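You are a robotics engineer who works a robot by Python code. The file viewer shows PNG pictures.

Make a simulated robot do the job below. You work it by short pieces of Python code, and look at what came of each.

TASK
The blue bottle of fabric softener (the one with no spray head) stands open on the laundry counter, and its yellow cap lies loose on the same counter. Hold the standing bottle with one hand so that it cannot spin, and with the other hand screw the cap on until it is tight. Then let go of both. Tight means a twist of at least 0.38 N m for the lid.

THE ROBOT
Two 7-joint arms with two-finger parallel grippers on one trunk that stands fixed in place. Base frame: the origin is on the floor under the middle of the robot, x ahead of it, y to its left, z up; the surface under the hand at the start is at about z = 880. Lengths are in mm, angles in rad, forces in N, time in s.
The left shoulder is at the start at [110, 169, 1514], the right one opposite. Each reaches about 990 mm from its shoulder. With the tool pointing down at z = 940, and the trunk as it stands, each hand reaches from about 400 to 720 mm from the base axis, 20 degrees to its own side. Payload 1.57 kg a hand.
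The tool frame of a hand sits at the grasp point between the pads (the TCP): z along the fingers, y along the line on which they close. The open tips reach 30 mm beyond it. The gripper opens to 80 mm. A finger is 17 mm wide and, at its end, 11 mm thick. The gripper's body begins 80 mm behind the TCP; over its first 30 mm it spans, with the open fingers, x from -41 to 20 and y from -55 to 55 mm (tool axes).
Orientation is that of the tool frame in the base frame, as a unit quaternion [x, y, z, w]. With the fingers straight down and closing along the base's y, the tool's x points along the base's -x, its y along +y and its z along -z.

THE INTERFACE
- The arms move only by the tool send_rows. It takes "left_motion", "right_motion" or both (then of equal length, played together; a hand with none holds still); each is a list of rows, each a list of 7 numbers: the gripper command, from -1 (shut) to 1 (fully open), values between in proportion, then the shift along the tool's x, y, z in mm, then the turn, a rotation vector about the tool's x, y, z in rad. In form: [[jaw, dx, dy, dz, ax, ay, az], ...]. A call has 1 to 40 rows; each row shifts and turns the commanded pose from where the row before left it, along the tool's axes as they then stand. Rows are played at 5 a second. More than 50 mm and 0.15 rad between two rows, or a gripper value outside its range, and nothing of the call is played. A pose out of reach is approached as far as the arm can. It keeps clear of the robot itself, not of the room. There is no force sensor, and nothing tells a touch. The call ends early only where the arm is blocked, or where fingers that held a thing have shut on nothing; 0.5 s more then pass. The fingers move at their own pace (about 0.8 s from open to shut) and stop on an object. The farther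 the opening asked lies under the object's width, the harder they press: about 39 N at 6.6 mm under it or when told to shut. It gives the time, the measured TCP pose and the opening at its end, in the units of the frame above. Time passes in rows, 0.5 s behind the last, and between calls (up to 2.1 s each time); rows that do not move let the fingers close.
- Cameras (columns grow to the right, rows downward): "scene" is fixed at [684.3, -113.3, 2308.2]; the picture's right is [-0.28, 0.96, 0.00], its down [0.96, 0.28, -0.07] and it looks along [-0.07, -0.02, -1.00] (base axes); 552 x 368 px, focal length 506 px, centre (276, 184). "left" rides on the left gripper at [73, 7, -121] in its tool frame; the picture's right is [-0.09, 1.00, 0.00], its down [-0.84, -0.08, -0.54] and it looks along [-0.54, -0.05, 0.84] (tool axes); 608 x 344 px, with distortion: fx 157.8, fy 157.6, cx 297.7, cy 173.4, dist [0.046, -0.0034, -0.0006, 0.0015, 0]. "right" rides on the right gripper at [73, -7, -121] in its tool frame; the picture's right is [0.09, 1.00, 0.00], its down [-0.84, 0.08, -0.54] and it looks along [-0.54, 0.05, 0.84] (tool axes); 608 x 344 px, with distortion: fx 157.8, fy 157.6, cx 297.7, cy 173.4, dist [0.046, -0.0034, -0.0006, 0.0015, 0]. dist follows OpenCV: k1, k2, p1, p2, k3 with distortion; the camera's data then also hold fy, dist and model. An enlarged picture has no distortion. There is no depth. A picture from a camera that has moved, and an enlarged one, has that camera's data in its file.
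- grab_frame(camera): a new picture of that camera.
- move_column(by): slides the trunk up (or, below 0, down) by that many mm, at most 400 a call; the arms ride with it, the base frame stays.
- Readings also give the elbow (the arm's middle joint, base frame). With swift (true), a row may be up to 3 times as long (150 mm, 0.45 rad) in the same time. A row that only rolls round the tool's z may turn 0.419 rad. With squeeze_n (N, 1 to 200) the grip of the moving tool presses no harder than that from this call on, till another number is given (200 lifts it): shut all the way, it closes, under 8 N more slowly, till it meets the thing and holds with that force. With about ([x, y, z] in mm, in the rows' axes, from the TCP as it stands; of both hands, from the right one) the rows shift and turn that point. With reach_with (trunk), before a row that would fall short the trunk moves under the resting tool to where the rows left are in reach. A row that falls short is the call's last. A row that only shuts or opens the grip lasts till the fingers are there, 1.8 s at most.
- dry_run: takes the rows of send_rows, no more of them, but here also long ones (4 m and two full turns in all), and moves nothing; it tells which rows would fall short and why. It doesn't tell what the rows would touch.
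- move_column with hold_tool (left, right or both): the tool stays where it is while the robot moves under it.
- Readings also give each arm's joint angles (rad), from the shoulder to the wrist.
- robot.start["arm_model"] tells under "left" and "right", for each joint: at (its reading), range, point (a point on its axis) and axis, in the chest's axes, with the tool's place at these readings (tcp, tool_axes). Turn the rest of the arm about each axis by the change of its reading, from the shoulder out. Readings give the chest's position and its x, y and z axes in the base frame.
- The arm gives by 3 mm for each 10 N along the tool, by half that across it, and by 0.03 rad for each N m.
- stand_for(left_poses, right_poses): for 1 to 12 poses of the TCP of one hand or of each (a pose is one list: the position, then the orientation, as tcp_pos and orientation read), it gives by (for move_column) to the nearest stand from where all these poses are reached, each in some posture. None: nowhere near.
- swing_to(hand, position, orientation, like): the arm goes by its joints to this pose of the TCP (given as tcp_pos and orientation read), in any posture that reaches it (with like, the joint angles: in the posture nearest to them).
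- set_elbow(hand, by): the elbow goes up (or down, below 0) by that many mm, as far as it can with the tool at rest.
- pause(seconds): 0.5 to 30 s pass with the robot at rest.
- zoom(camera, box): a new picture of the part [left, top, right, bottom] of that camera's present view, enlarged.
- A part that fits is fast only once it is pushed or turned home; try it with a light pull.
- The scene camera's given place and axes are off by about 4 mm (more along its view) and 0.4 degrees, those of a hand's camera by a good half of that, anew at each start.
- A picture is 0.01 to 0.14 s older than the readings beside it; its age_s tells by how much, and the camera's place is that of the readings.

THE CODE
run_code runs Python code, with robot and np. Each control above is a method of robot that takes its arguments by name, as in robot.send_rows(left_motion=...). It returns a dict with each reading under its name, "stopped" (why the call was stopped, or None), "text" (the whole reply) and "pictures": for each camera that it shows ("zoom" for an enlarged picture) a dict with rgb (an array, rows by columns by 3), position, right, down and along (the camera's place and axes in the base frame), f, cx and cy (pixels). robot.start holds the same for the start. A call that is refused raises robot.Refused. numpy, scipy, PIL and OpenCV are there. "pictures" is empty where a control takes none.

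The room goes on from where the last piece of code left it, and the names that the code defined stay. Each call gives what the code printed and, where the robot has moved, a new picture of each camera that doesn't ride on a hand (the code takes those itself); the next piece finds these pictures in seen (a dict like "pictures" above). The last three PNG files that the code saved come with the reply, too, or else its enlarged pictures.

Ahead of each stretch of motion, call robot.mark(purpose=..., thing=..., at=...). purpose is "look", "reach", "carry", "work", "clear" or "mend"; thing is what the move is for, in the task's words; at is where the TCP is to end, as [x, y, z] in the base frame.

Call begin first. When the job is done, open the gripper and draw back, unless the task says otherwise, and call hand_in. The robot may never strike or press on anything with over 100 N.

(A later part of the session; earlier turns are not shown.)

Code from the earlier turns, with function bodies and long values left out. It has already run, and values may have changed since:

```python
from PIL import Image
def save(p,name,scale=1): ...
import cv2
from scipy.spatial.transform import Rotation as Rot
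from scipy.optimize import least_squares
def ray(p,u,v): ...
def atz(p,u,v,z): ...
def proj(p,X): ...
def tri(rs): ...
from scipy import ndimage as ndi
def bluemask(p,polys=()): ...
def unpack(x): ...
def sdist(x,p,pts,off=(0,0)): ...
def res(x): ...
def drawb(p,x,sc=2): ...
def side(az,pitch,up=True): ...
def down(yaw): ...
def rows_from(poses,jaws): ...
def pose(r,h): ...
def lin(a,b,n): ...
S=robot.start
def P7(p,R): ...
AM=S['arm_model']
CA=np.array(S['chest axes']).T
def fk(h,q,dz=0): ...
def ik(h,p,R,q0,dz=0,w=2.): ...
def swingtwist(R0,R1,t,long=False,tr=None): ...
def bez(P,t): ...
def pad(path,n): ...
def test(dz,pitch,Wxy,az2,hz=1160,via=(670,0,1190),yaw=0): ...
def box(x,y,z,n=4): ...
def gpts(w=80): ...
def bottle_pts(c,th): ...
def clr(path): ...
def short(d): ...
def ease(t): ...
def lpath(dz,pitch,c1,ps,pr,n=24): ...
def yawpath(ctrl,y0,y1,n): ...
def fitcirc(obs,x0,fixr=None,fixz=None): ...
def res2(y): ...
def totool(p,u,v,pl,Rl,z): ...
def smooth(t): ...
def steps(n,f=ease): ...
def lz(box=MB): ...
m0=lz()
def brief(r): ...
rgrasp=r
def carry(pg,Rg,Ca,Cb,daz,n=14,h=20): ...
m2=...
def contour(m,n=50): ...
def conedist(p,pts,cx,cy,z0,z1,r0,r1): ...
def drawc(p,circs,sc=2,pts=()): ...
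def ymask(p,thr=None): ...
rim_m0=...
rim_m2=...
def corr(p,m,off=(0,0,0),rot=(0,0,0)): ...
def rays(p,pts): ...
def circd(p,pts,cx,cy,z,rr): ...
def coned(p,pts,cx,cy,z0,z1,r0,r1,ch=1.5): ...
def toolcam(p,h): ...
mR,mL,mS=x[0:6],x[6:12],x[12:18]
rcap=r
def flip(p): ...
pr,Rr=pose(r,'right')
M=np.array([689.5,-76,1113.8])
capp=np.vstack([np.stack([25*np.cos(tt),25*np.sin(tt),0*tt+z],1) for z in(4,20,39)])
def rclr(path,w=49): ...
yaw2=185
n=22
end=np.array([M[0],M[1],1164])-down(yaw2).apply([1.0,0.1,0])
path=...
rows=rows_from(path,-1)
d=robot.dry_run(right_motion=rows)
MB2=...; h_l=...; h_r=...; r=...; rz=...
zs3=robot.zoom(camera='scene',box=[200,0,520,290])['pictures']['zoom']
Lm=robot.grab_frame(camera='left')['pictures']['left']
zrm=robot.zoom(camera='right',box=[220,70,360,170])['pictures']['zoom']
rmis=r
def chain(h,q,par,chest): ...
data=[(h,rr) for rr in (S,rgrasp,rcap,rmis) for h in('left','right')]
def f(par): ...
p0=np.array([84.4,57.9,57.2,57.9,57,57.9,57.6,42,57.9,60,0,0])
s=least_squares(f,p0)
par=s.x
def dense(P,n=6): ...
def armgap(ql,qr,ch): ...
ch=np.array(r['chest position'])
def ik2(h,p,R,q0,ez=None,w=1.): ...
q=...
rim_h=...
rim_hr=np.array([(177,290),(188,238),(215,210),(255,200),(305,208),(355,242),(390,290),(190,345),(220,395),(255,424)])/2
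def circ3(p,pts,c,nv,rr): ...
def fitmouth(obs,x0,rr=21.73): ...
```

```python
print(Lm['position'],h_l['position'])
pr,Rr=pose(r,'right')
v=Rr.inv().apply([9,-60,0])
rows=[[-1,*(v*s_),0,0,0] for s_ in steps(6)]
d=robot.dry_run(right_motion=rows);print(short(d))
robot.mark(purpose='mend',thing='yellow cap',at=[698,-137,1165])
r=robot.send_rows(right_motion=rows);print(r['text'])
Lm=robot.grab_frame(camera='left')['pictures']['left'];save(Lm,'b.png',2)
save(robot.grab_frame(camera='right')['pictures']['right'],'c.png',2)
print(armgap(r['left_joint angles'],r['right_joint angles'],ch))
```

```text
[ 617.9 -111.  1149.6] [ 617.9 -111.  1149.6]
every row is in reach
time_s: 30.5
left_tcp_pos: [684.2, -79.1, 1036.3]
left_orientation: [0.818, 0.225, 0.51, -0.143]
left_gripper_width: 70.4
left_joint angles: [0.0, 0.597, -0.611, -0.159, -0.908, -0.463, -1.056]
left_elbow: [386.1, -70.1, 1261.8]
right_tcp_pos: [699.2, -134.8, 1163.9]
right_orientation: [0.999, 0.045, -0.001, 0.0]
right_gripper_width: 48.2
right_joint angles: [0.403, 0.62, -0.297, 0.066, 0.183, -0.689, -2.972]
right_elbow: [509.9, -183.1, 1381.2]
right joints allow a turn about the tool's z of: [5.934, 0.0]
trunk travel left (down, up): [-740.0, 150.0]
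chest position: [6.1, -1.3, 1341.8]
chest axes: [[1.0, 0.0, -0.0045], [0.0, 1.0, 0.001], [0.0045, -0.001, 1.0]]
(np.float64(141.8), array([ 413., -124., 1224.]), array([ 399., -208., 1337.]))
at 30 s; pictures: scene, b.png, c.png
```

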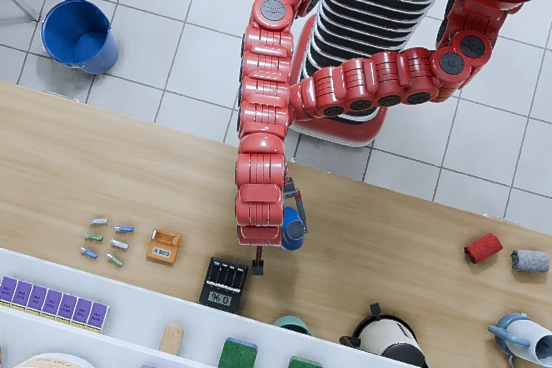

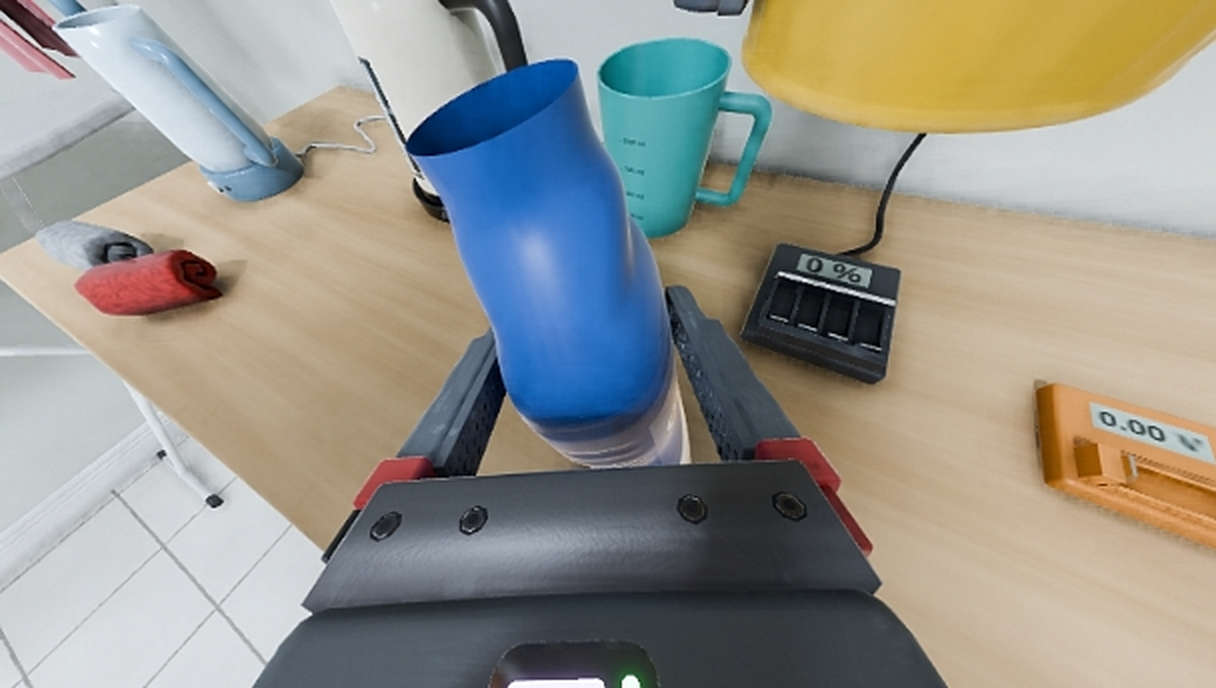

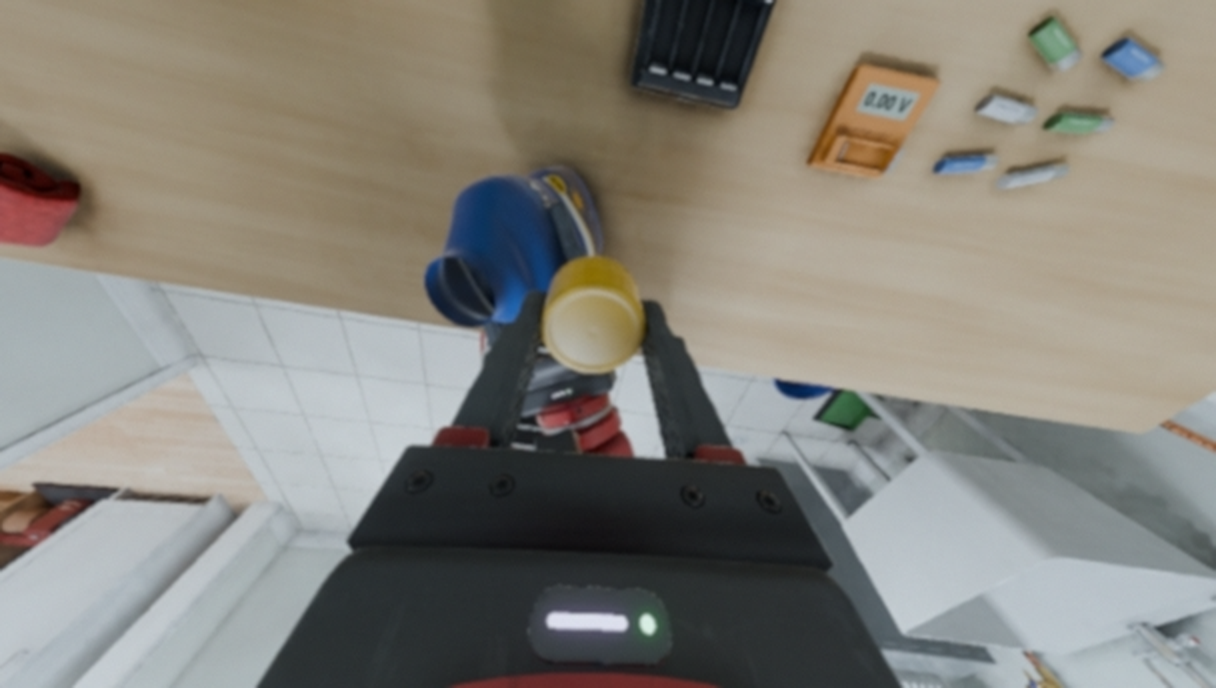

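```python
mc=np.array([682.3,-38,1109.8]);nv=np.array([-0.066,0.375,1]);nv/=np.linalg.norm(nv)
pm,Rm=pose(rmis,'right')
def rel(P):
    D=P-mc;hh=D@nv;return np.linalg.norm(D-np.outer(hh,nv),axis=1),hh
for name,pts in (('finger',box((-8,8),(-35,-24),(20,30),6)),('caprim',capp[-24:]+[1,0,0])):
    rr,hh=rel(Rm.apply(pts)+pm);i=rr.argmin();print(name,'radius',rr[i].round(1),'height above rim',hh[i].round(1))
t_l=lz([185,10,345,100]);t_r=rz([195,75,335,175]);t_c=lz([325,0,608,110])
save(t_l,'a.png',2);save(t_r,'b.png',2);save(t_c,'c.png',2)
```

```text
finger radius 19.8 height above rim 23.3
caprim radius 27.3 height above rim 11.2
at 30 s; pictures: a.png, b.png, c.png
```

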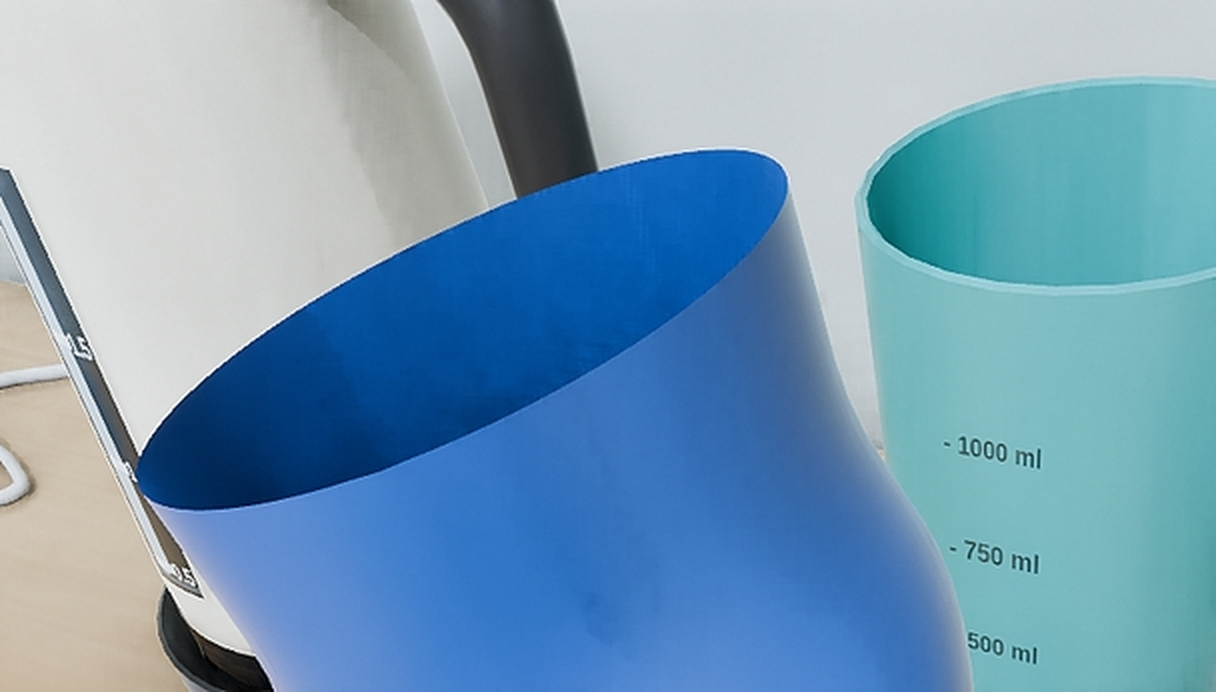

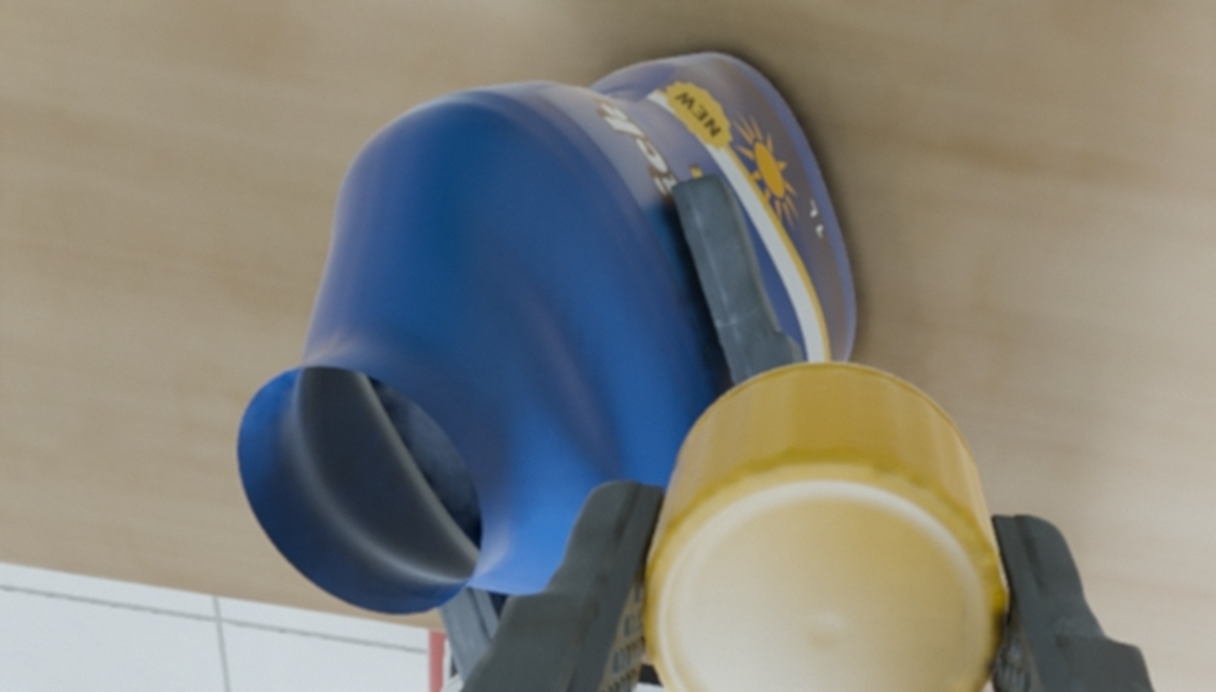

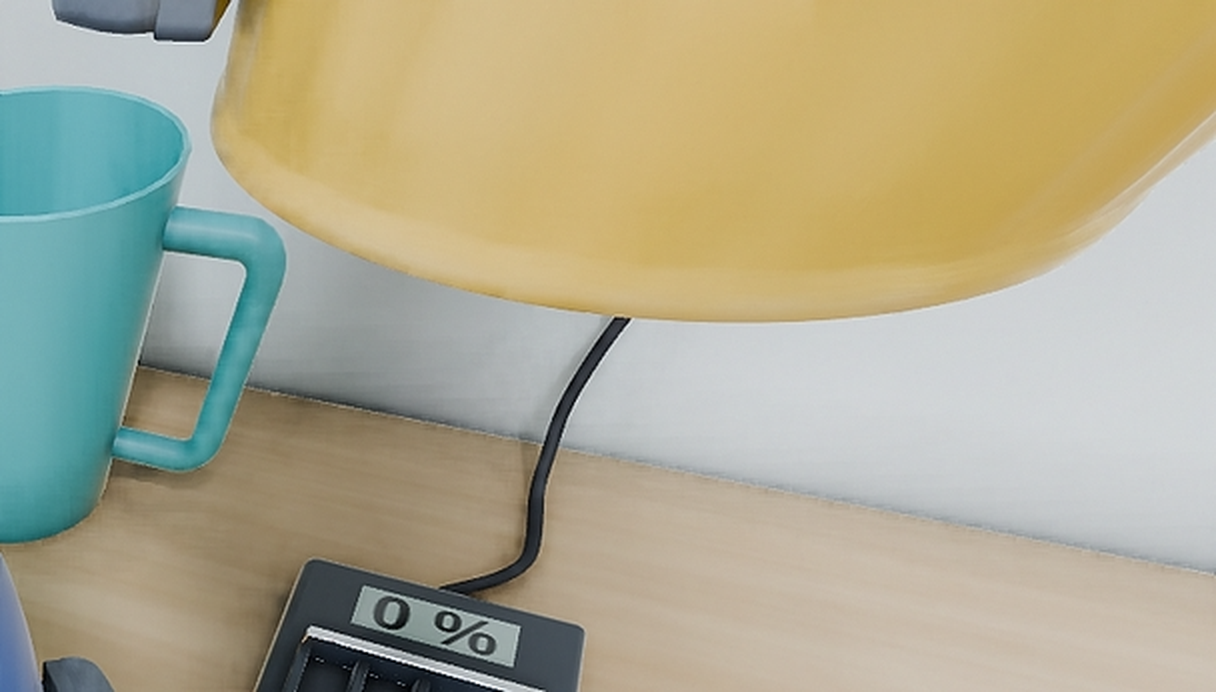

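```python
rim_tl=np.array([(137,475),(160,427),(230,358),(330,286),(440,228),(560,182),(660,156),(730,150),(775,161),(789,190),(765,240),(700,299),(600,367),(490,425),(385,468),(290,499),(210,510),(155,501)])/2
rim_tr=np.array([(237,450),(248,404),(275,376),(315,366),(365,374),(415,405),(455,445),(478,495),(481,545),(465,585),(435,608),(395,613),(345,601),(295,570),(255,515)])/2
print(fitmouth([(corr(t_l,mL),rim_tl)],[686,-50,1112,0,0.3]))
print(fitmouth([(corr(t_r,mR),rim_tr)],[686,-50,1112,0,0.3]))
y,_=fitmouth([(corr(t_l,mL),rim_tl)],[686,-50,1112,0,0.3])
mc=y[:3];nv=np.array([y[3],y[4],1]);nv/=np.linalg.norm(nv);print('tilt',np.degrees(np.arccos(nv[2])))
pl,Rl=pose(r,'left')
Rt=Rot.align_vectors([nv],[[0,0,1]])[0]
bp=bottle_pts((0,0),np.radians(31));bp[:,2]=(bp[:,2]-1113)*(236.2/233)
Wp=Rt.apply(bp)+mc;i=Wp[:,2].argmin();print('lowest',Wp[i],'base centre',mc-236.2*nv,'old grip point',mc-81*nv,Rl.inv().apply(mc-81*nv-pl),'axis in tool',Rl.inv().apply(nv))
im=cv2.resize(t_r['rgb'],None,fx=2,fy=2,interpolation=cv2.INTER_CUBIC)
for k in range(0,60,5): cv2.polylines(im,[np.round(proj(corr(t_r,mR),Wp[k*80:(k+1)*80])*2).astype(np.int32)],True,(255,60,0),1)
Image.fromarray(im).save('a.png')
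cc=np.array([(226,60),(212,120),(225,170),(280,218),(380,266),(500,299),(620,317),(750,322),(880,313),(990,291),(1060,265),(1140,205)])/2
s=least_squares(lambda y:coned(corr(t_c,mL),cc,y[0],y[1],y[2],y[2]+35,25,24.4),[698,-135,1125]);print('cap by left cam',s.x,s.fun)
pr,Rr=pose(r,'right');print('cap by right reading',pr+Rr.apply([1,0.1,39.2]))
```

```text
(array([ 686.3  ,  -58.365, 1115.109,   -0.025,    0.211]), np.float64(0.6389639982096121))
(array([ 685.604,  -59.685, 1118.093,   -0.027,    0.21 ]), np.float64(0.3677567320137849))
tilt 11.99313980154244
lowest [712.47  -67.578 876.248] base centre [ 692.18  -107.093  884.065] old grip point [ 688.316  -75.075 1035.877] [ 2.073 -1.336  5.219] axis in tool [ 0.915 -0.194 -0.353]
cap by left cam [ 703.246 -134.14  1123.876] [ 0.026 -0.021 -0.031 -0.106  0.054  0.134  0.131 -0.026 -0.149 -0.155 -0.049  0.186]
cap by right reading [ 700.127 -134.813 1124.698]
at 30 s; pictures: a.png
```

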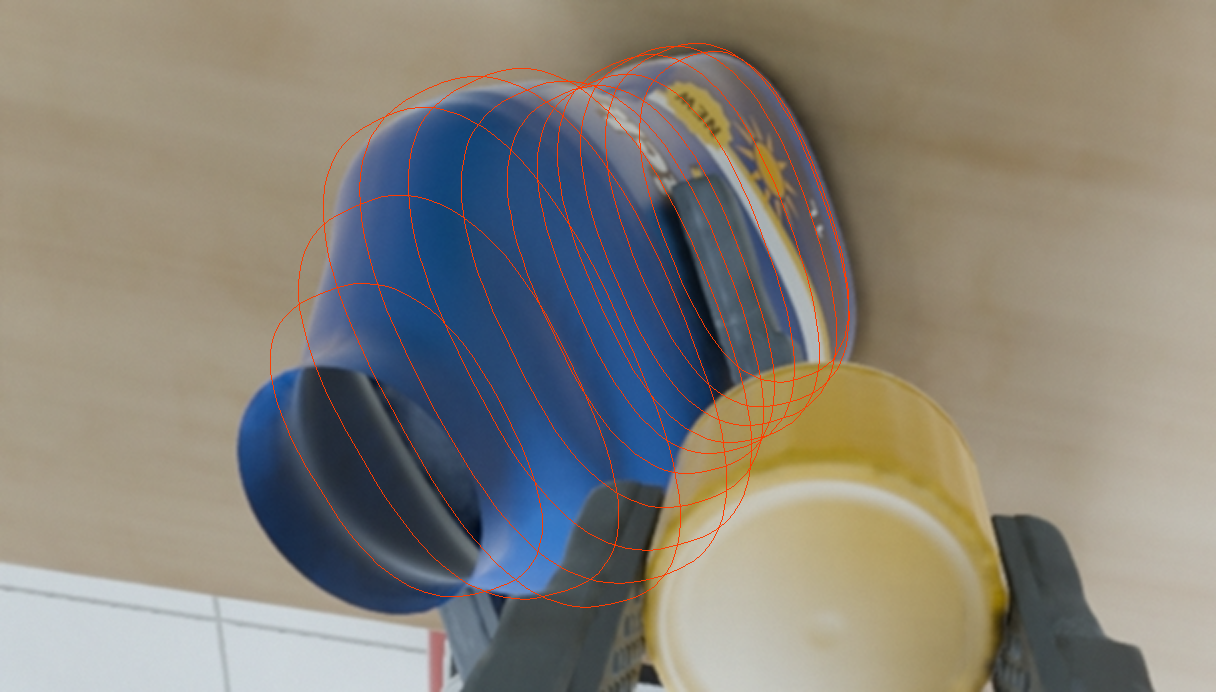

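```python
ch0=np.array(r['chest position'])
for up in (35,42,50):
    ch=ch0+[0,0,up]
    ql,e1=ik2('left',pl+[3,-32,0],Rl,np.array(r['left_joint angles']))
    for z in (1200,1153):
        qr,e2=ik2('right',np.array([692,-107,z]),down(184),np.array(r['right_joint angles']))
        print(up,z,ql,round(e1,1),qr,round(e2,1),armgap(ql,qr,ch))
    path=lin((pl,Rl),(pl-[0,0,up],Rl),4);path+=lin(path[-1],(path[-1][0]+[3,-32,0],Rl),4)[1:]
    path+=carry(*path[-1],np.array([692,-107,1033-up]),np.array([766,7,1033-up]),5,12,24)[1:]
    print(short(robot.dry_run(left_motion=rows_from(path,-1))))
ch=ch0
```

```text
35 1200 [-0.235  0.526 -0.437 -0.129 -1.132 -0.472 -1.078] 0.0 [ 0.426  0.63  -0.338  0.058  0.221 -0.681 -2.886] 0.0 (np.float64(157.5), array([ 398., -115., 1247.]), array([ 387., -207., 1374.]))
35 1153 [-0.235  0.526 -0.437 -0.129 -1.132 -0.472 -1.078] 0.0 [ 0.492  0.589 -0.39   0.071  0.15  -0.663 -2.871] 0.0 (np.float64(136.0), array([ 406., -132., 1236.]), array([ 402., -207., 1349.]))
every row is in reach
42 1200 [-0.25   0.518 -0.424 -0.126 -1.154 -0.471 -1.074] 0.0 [ 0.437  0.622 -0.347  0.063  0.208 -0.681 -2.882] 0.0 (np.float64(158.3), array([ 398., -116., 1247.]), array([ 387., -208., 1376.]))
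42 1153 [-0.25   0.518 -0.424 -0.126 -1.154 -0.471 -1.074] 0.0 [ 0.499  0.585 -0.397  0.07   0.14  -0.658 -2.871] 0.0 (np.float64(138.5), array([ 406., -132., 1237.]), array([ 402., -208., 1353.]))
every row is in reach
50 1200 [-0.268  0.509 -0.408 -0.123 -1.178 -0.469 -1.071] 0.0 [ 0.447  0.612 -0.355  0.07   0.192 -0.681 -2.879] 0.0 (np.float64(159.2), array([ 398., -116., 1248.]), array([ 387., -209., 1377.]))
50 1153 [-0.268  0.509 -0.408 -0.123 -1.178 -0.469 -1.071] 0.0 [ 0.507  0.579 -0.403  0.069  0.128 -0.653 -2.871] 0.0 (np.float64(141.4), array([ 406., -133., 1237.]), array([ 401., -208., 1357.]))
every row is in reach
at 30 s; pictures: scene
```

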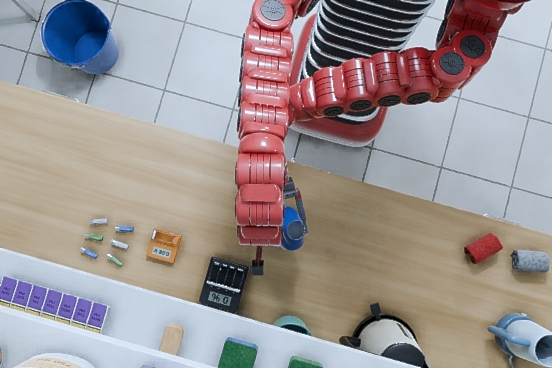

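```python
robot.mark(purpose='mend',thing='yellow cap',at=[699,-135,1209])
r=robot.move_column(by=45,hold_tool='left');print(r['text'])
ch=np.array(r['chest position']);print(armgap(r['left_joint angles'],r['right_joint angles'],ch))
t_l=lz([185,10,345,100]);save(t_l,'a.png',2)
save(robot.grab_frame(camera='right')['pictures']['right'],'c.png',2)
```

```text
time_s: 32.0
left_tcp_pos: [684.5, -79.0, 1036.1]
left_orientation: [0.818, 0.227, 0.509, -0.143]
left_gripper_width: 70.4
left_joint angles: [-0.068, 0.543, -0.539, -0.155, -1.087, -0.461, -0.997]
left_elbow: [391.8, -75.8, 1271.6]
right_tcp_pos: [699.5, -135.1, 1208.3]
right_orientation: [0.999, 0.045, -0.001, -0.001]
right_gripper_width: 48.2
right_joint angles: [0.403, 0.623, -0.295, 0.063, 0.188, -0.688, -2.972]
right_elbow: [508.5, -180.5, 1429.2]
trunk travel left (down, up): [-785.0, 105.0]
chest position: [6.0, -1.0, 1385.1]
chest axes: [[1.0, 0.0, -0.0046], [0.0, 1.0, 0.001], [0.0046, -0.001, 1.0]]
(np.float64(171.0), array([ 406., -105., 1246.]), array([ 390., -211., 1380.]))
at 32 s; pictures: scene, a.png, c.png
```

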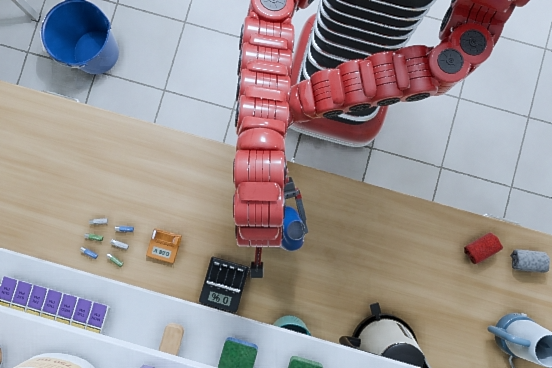

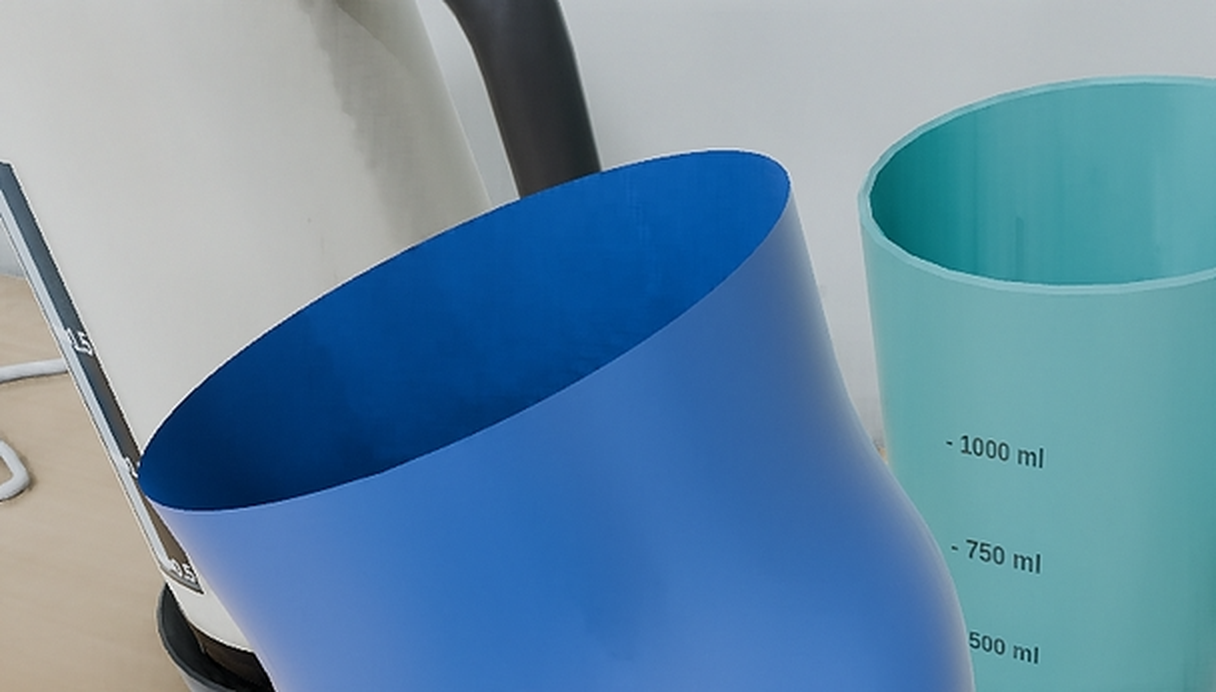

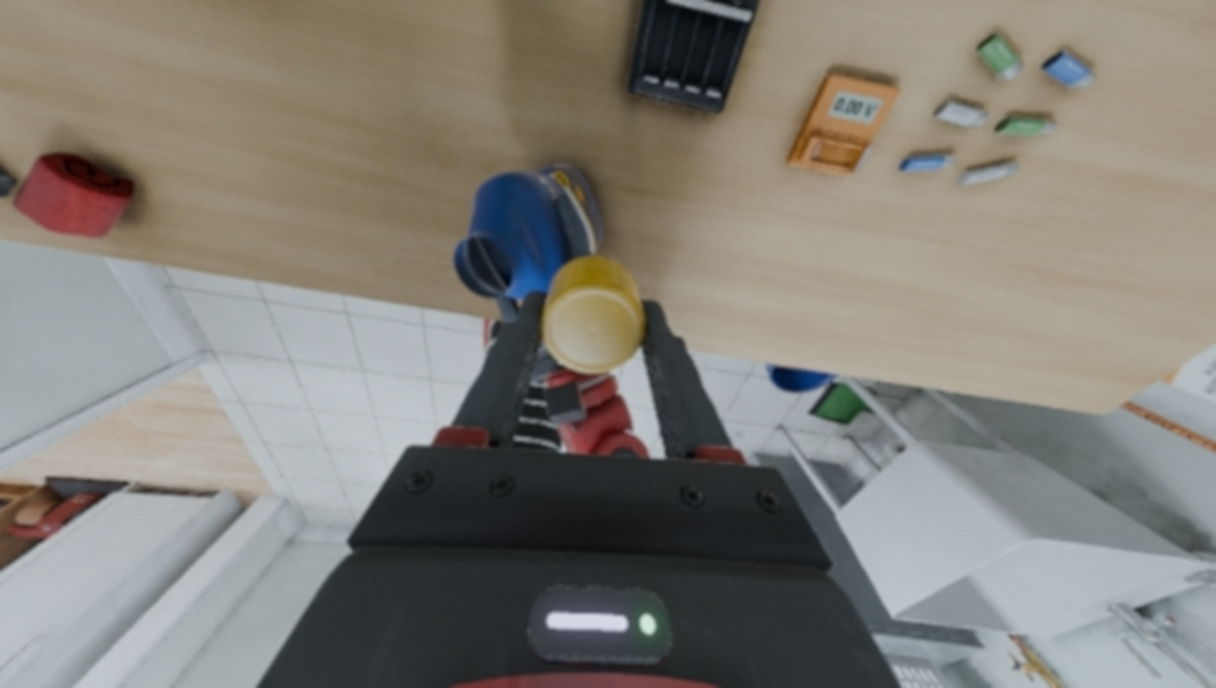

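```python
pl,Rl=pose(r,'left')
v=Rl.inv().apply([2,-32.5,0])
rows=[[0.93,*(v*s_),0,0,0] for s_ in steps(10,smooth)]
d=robot.dry_run(left_motion=rows);print(short(d))
if 'every row' in d['text']:
    robot.mark(purpose='mend',thing='blue bottle of fabric softener',at=[686,-111,1036])
    r=robot.send_rows(left_motion=rows);brief(r)
    m4=lz();save(m4,'a.png',2)
    save(robot.grab_frame(camera='left')['pictures']['left'],'b.png',2)
    t_r=rz([215,70,375,170]);save(t_r,'c.png',2)
```

```text
every row is in reach
t 34.8 stopped None
left [686.0, -112.7, 1036.3] [0.818, 0.227, 0.509, -0.143] w 77.4 [-0.229, 0.506, -0.433, -0.112, -1.175, -0.478, -1.101]
right [699.2, -135.2, 1209.3] [0.999, 0.045, 0.0, 0.0] w 48.2 [0.403, 0.623, -0.295, 0.063, 0.188, -0.688, -2.974]
{"left joints allow a turn about the tool's z of": [2.094, -4.712]} [5.8, -1.9, 1385.4]
at 35 s; pictures: scene, a.png, b.png, c.png
```

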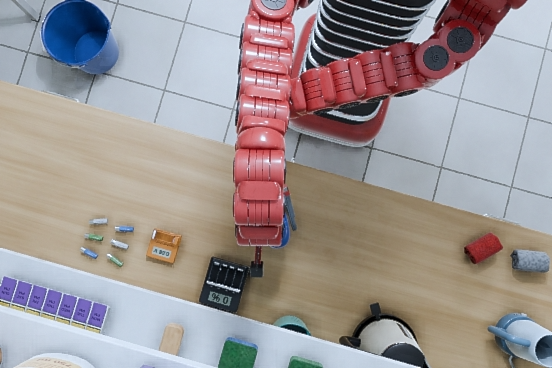

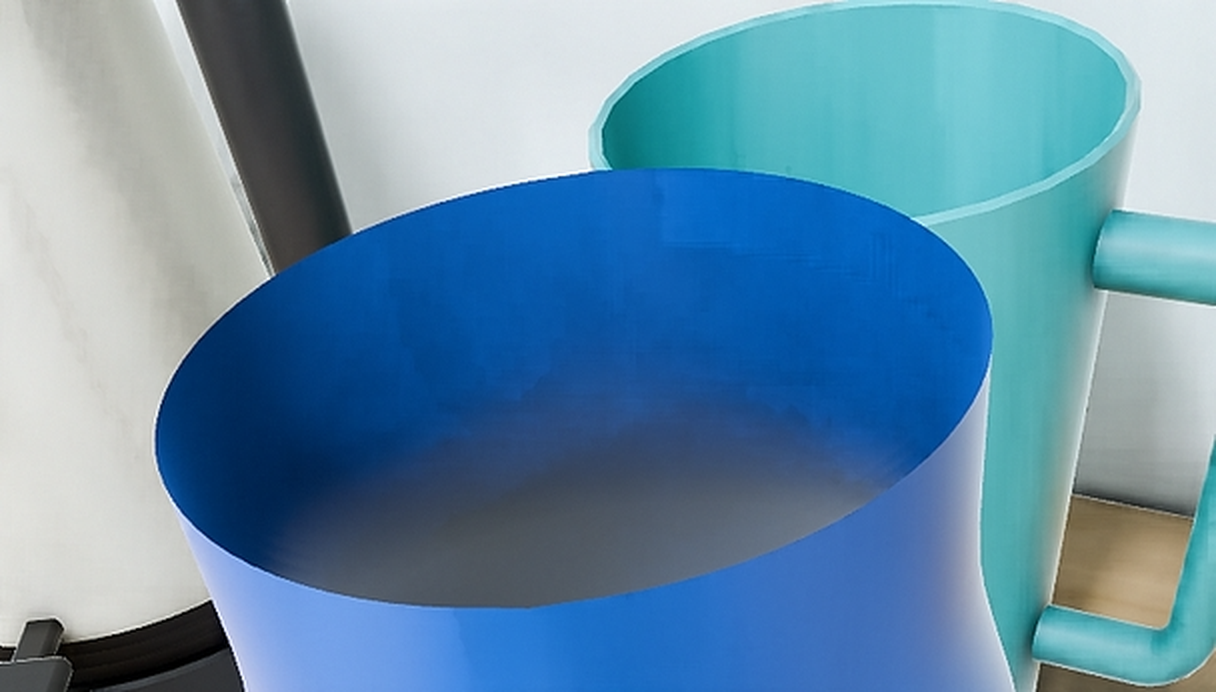

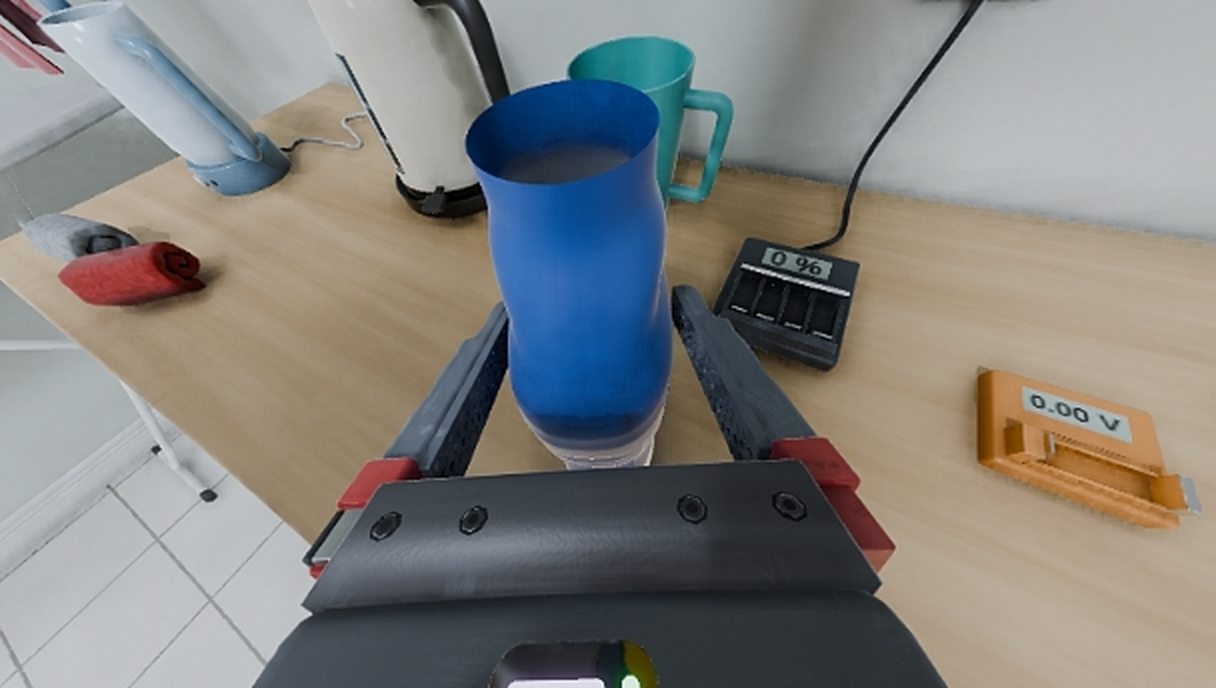

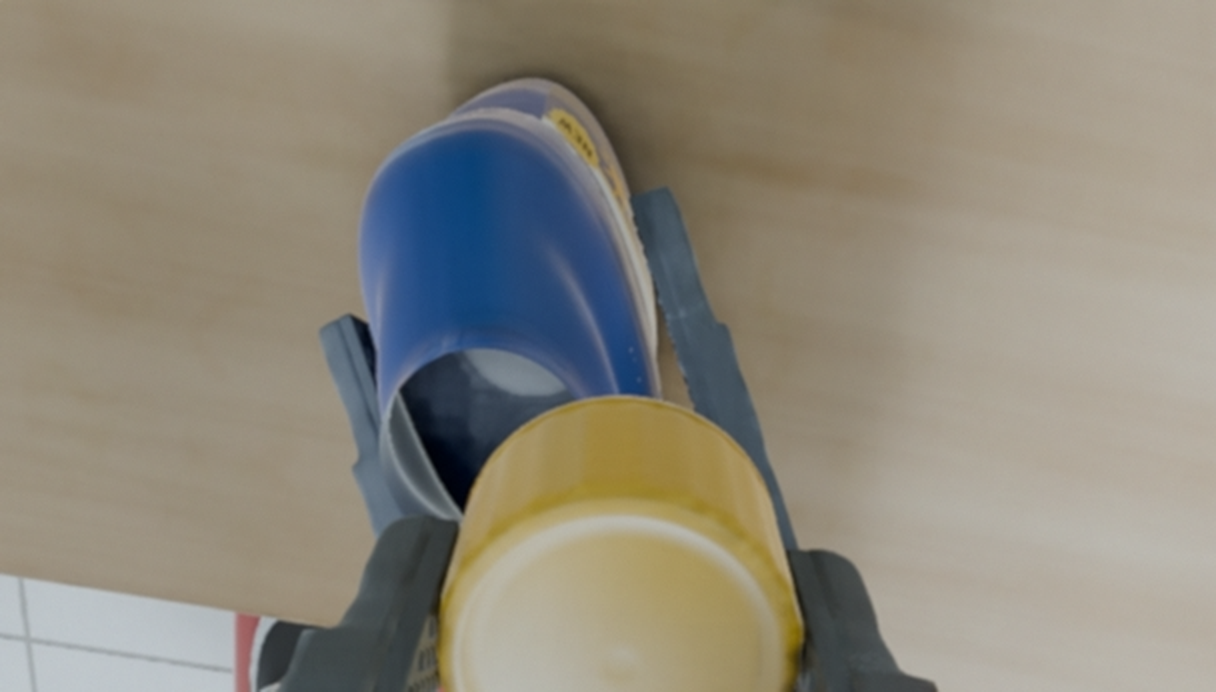

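```python
r=robot.send_rows(left_motion=[[-1,0,0,0,0,0,0]]);brief(r)
m5=lz();save(m5,'a.png',2)
n_r=rz([245,110,335,160]);save(n_r,'b.png',2)
def refine(p,uv,nrm,half=7):
    g=cv2.GaussianBlur(p['rgb'].astype(np.float32),(0,0),0.8);out=[]
    ss=np.arange(-half,half+0.01,0.25)
    for c,n_ in zip(uv,nrm):
        pts=c+np.outer(ss,n_);v=np.stack([ndi.map_coordinates(g[...,k],[pts[:,1],pts[:,0]],order=1,mode='nearest') for k in range(3)],1)
        e=ndi.gaussian_filter1d(np.linalg.norm(np.gradient(v,axis=0),axis=1),2);out.append(pts[e.argmax()])
    return np.array(out)
def autorim(p,x0,rr=21.73,halfs=(14,6,3),arc=None):
    x=np.array(x0,float)
    for hf in halfs:
        nv=np.array([x[3],x[4],1]);nv/=np.linalg.norm(nv);a=np.cross([0,1,0],nv);a/=np.linalg.norm(a);b=np.cross(nv,a)
        t=np.linspace(0,2*np.pi,60,endpoint=False) if arc is None else np.radians(np.linspace(*arc,40))
        F=lambda t:proj(p,x[:3]+rr*(np.outer(np.cos(t),a)+np.outer(np.sin(t),b)))
        uv=F(t);T=F(t+0.01)-uv;T/=np.linalg.norm(T,axis=1)[:,None]
        pts=refine(p,uv,T[:,::-1]*[1,-1],hf)
        s=least_squares(lambda y:circ3(p,pts,y[:3],[y[3],y[4],1],rr),x,loss='soft_l1',f_scale=0.7);x=s.x
    return x,np.median(np.abs(s.fun))
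print(autorim(corr(m4,mL),[691,-109,1114,0,0]),autorim(corr(m5,mL),[691,-109,1114,0,0]),m5['position'])
```

```text
t 35.9 stopped None
left [685.9, -112.6, 1036.5] [0.818, 0.226, 0.509, -0.142] w 65.3 [-0.229, 0.506, -0.433, -0.112, -1.173, -0.478, -1.1]
right [699.2, -135.1, 1209.3] [0.999, 0.045, 0.0, 0.0] w 48.2 [0.403, 0.623, -0.295, 0.063, 0.188, -0.686, -2.976]
{"left joints allow a turn about the tool's z of": [2.094, -4.712]} [5.8, -1.9, 1385.4]
(array([ 691.764, -108.586, 1114.147,   -0.002,    0.   ]), np.float64(0.01603225075344346)) (array([ 691.742, -108.567, 1114.21 ,   -0.002,    0.   ]), np.float64(0.018335984704810956)) [ 624.1 -158.3 1154.2]
at 36 s; pictures: scene, a.png, b.png
```

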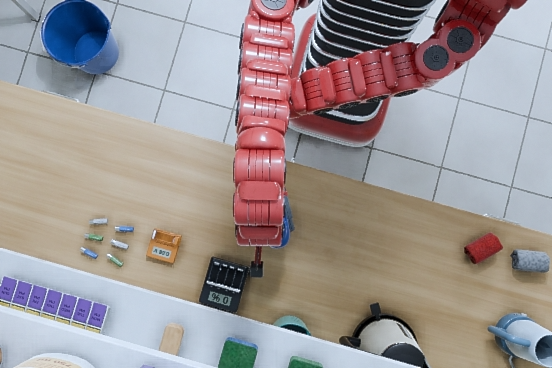

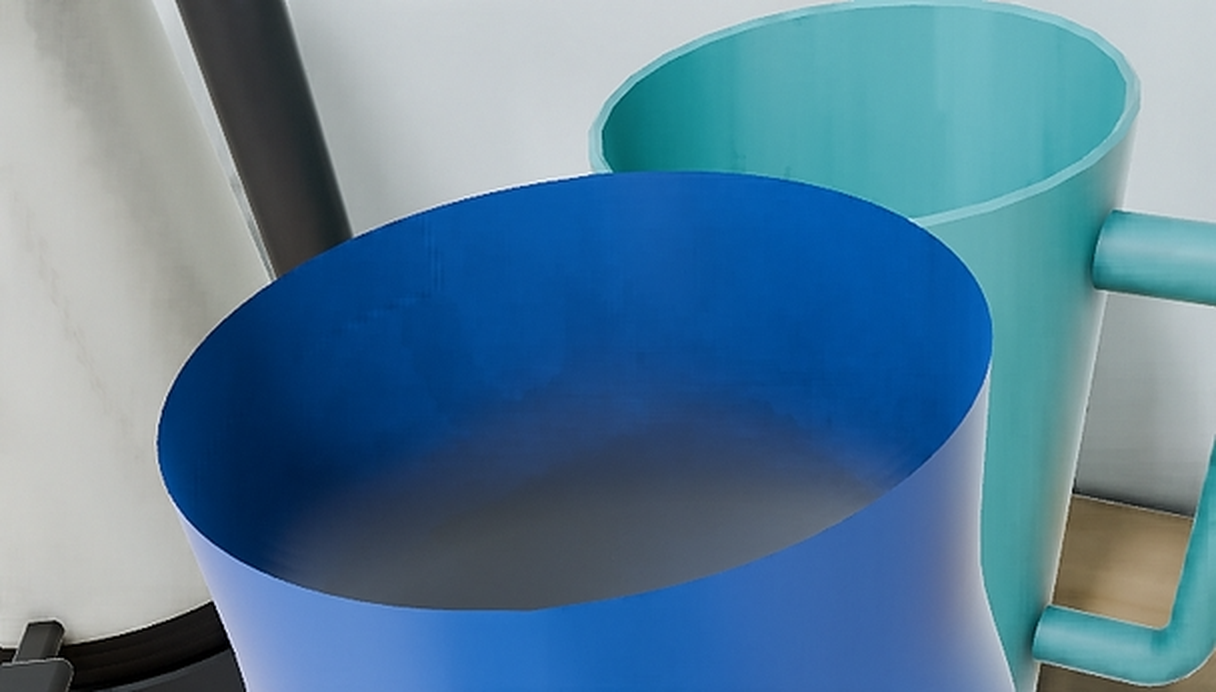

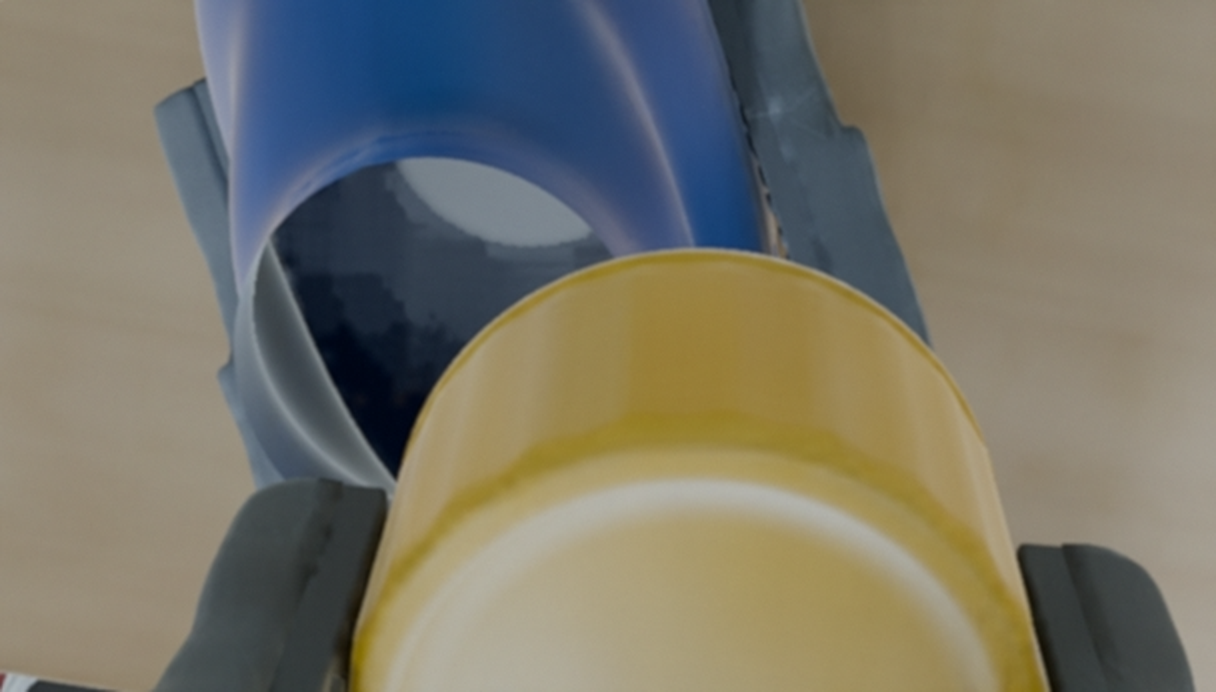

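```python
rim_n=np.array([(237,335),(245,283),(268,236),(305,201),(350,172),(400,158),(450,157),(500,168),(550,194),(590,228)])/2
pr,Rr=pose(r,'right')
for z in (1113,1114.2,1116): print(fitcirc([(corr(n_r,mR),rim_n)],[691,-108,z,21.7],fixz=z),fitcirc([(corr(n_r,mR),rim_n)],[691,-108,z,21.73],fixz=z,fixr=21.73))
print('tcp by camera',n_r['position']-Rr.apply([72.7,-6.6,-120.9]),pr)
Image.fromarray(drawc(corr(n_r,mR),[(691.7,-108.6,1114.2,21.73)],2,rim_n)).save('a.png')
```

```text
(array([ 688.705, -109.033, 1113.594,   21.853]), np.float64(0.08793637786882533)) (array([ 688.839, -108.965, 1113.   ,   21.73 ]), np.float64(0.09361914586766017))
(array([ 689.154, -109.112, 1114.2  ,   21.734]), np.float64(0.08745864129327972)) (array([ 689.158, -109.11 , 1114.2  ,   21.73 ]), np.float64(0.08746499930899916))
(array([ 689.827, -109.232, 1116.001,   21.556]), np.float64(0.08674203630150465)) (array([ 689.637, -109.328, 1116.   ,   21.73 ]), np.float64(0.09765199089536156))
tcp by camera [ 698.188 -135.91  1211.1  ] [ 699.2 -135.1 1209.3]
at 36 s; pictures: a.png
```

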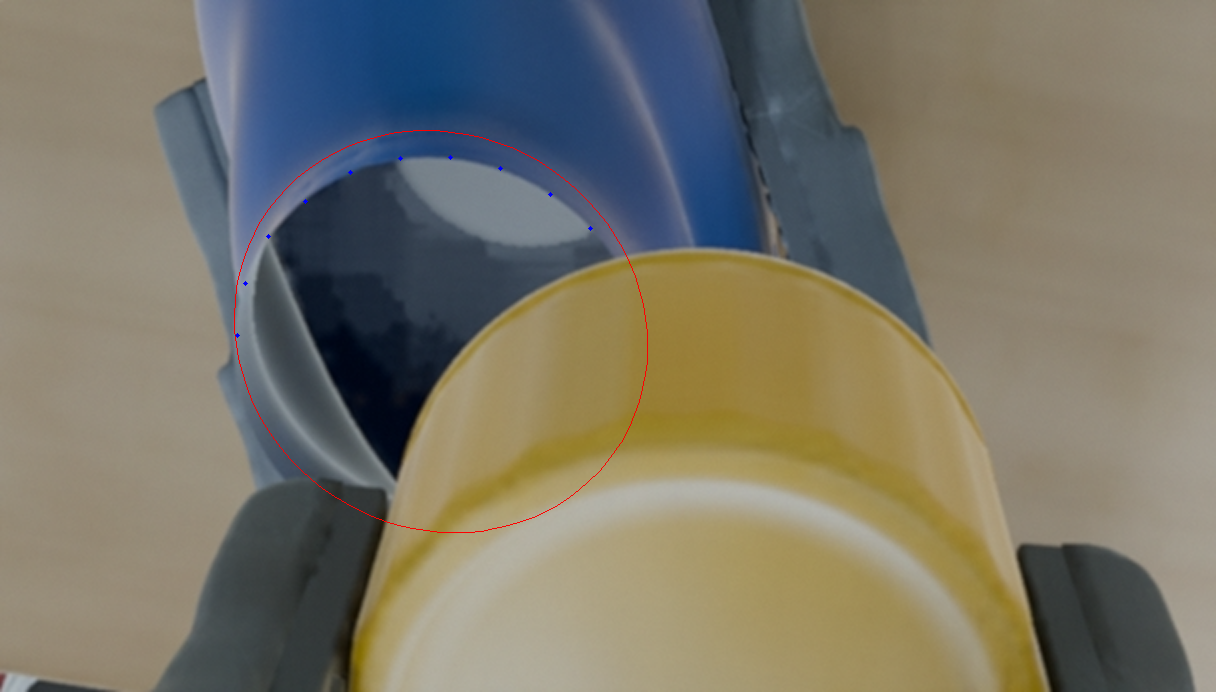

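```python
end=pr+[-10.1,26.5,-13]
path=[(bez([pr,[end[0],end[1],pr[2]],end],ease(t)),Rr) for t in np.linspace(0,1,6)]
rows=rows_from(path,-1)
d=robot.dry_run(right_motion=rows+[[-1,0,0,11,0,0,0]]*4+[[-1,0,0,0,0,0,0.4]]*14);print(short(d))
def look(tag=''):
    global a_l,a_r
    a_l=lz(MB2);a_r=rz([252,112,342,162]);save(a_l,'a.png',2);save(a_r,'b.png',2)
if 'every row' in d['text']:
    robot.mark(purpose='carry',thing='yellow cap',at=[float(end[0]),float(end[1]),1156.])
    r=robot.send_rows(right_motion=rows);brief(r);look()
    print(autorim(corr(a_l,mL),[691.7,-108.6,1114.2,0,0]),a_l['position'])
```

```text
every row is in reach
t 37.9 stopped None
left [685.8, -112.6, 1036.5] [0.818, 0.226, 0.509, -0.142] w 65.3 [-0.229, 0.506, -0.433, -0.113, -1.173, -0.478, -1.1]
right [688.8, -108.2, 1195.9] [0.999, 0.045, -0.001, -0.001] w 48.2 [0.435, 0.6, -0.347, 0.087, 0.173, -0.698, -2.896]
{"right joints allow a turn about the tool's z of": [5.76, 0.0]} [5.7, -1.9, 1385.4]
(array([ 691.766, -108.558, 1114.202,   -0.002,    0.   ]), np.float64(0.009953685155123786)) [ 624.1 -158.3 1154.2]
at 38 s; pictures: scene, a.png, b.png
```

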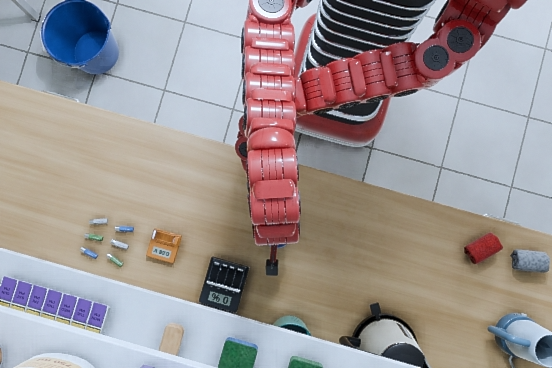

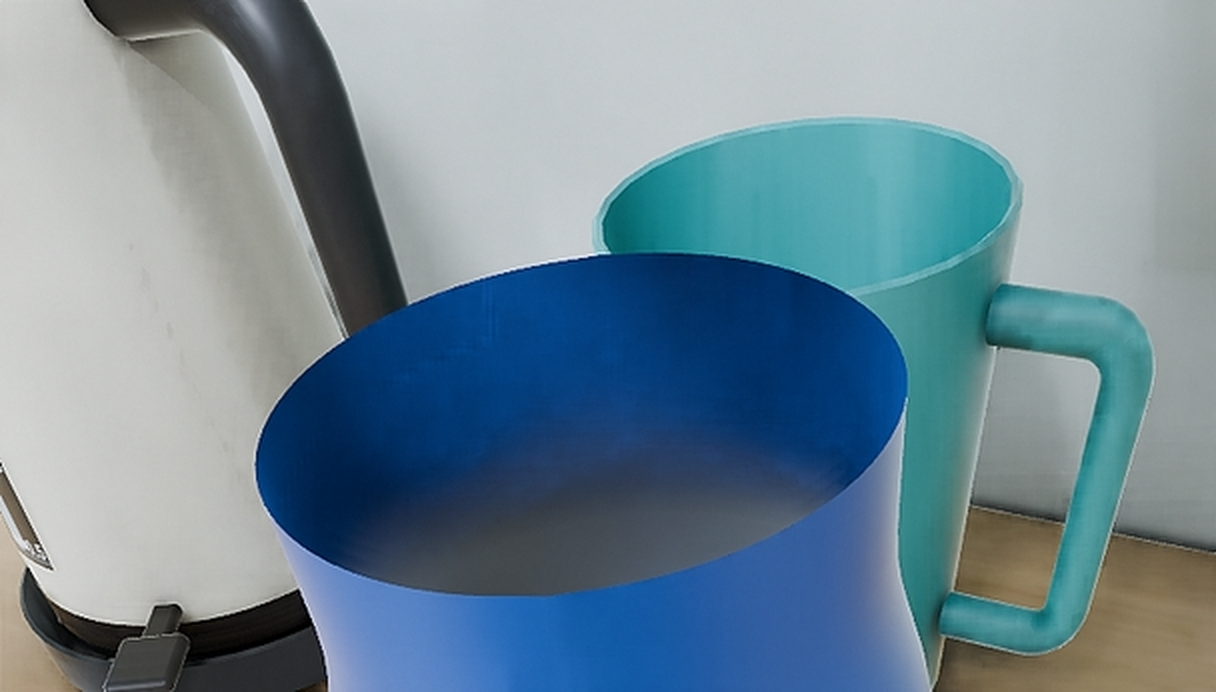

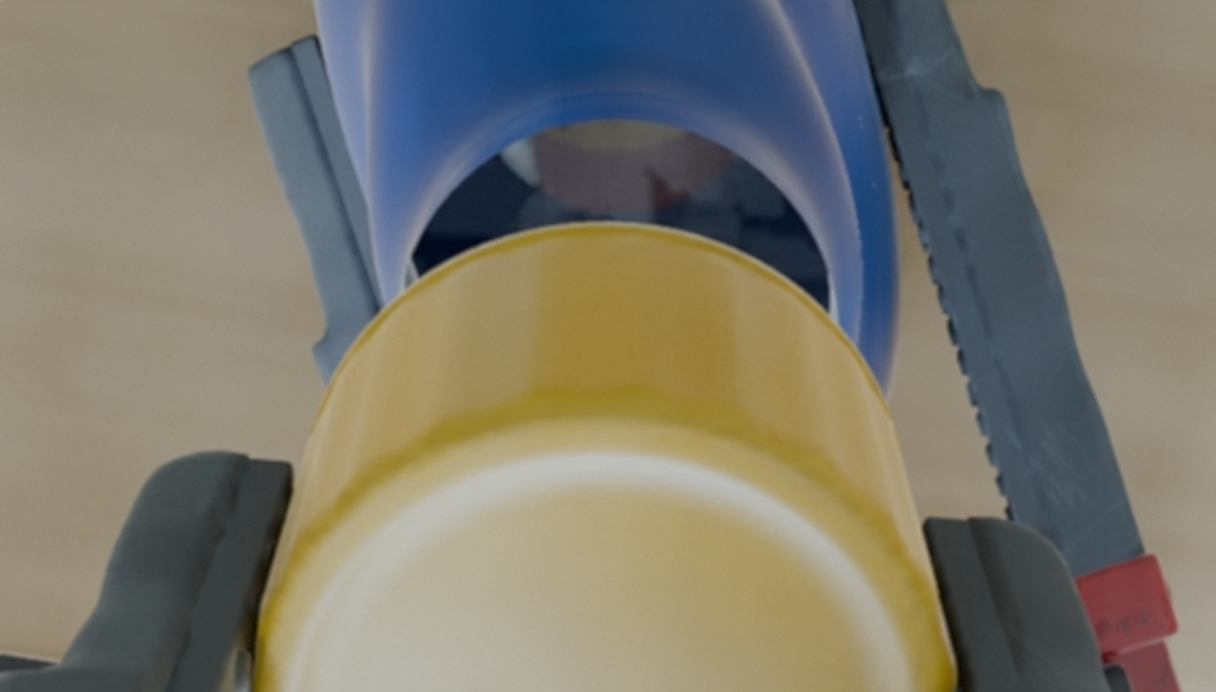

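```python
pr,Rr=pose(r,'right')
rim_a=np.array([(403,280),(415,242),(440,204),(475,170),(520,140),(570,124),(620,119),(670,124),(720,144),(765,176),(800,217),(822,260),(829,300)])/2
cap_a=np.array([(318,410),(345,355),(385,307),(440,264),(500,237),(560,223),(610,220),(670,226),(730,245),(790,280),(835,321),(870,370),(892,420)])/2
tc=flip(corr(toolcam(a_r,'right'),mR))
for z in (80.5,81.7,83): print('mouth',z,fitcirc([(tc,rim_a)],[0,0,-z,21.7],fixz=-z)[0]*[1,-1,0,1],fitcirc([(tc,rim_a)],[0,0,-z,21.7],fixz=-z,fixr=21.73)[0]*[1,-1,0,1])
print('cap',fitcirc([(tc,cap_a)],[0,0,-39.2,25],fixz=-39.2)[0]*[1,-1,0,1])
print(a_r['position']-Rr.apply([72.7,-6.6,-120.9]),Rr.apply([0,0,1]))
print(fitcirc([(corr(a_r,mR),rim_a)],[691,-108,1114.2,21.7],fixz=1114.2))
```

```text
mouth 80.5 [ 1.927  0.779 -0.    21.38 ] [ 1.48   0.801 -0.    21.7  ]
mouth 81.7 [ 1.502  0.817 -0.    21.506] [ 1.216  0.831 -0.    21.7  ]
mouth 83 [ 1.041  0.858 -0.    21.643] [ 0.93   0.863 -0.    21.7  ]
cap [ 1.476 -0.061 -0.    24.593]
[ 688.336 -108.779 1197.725] [-0.002  0.002 -1.   ]
(array([ 689.026, -109.542, 1116.753,   21.696]), np.float64(0.09860178365254976))
at 38 s; pictures: none, as the robot has not moved
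```

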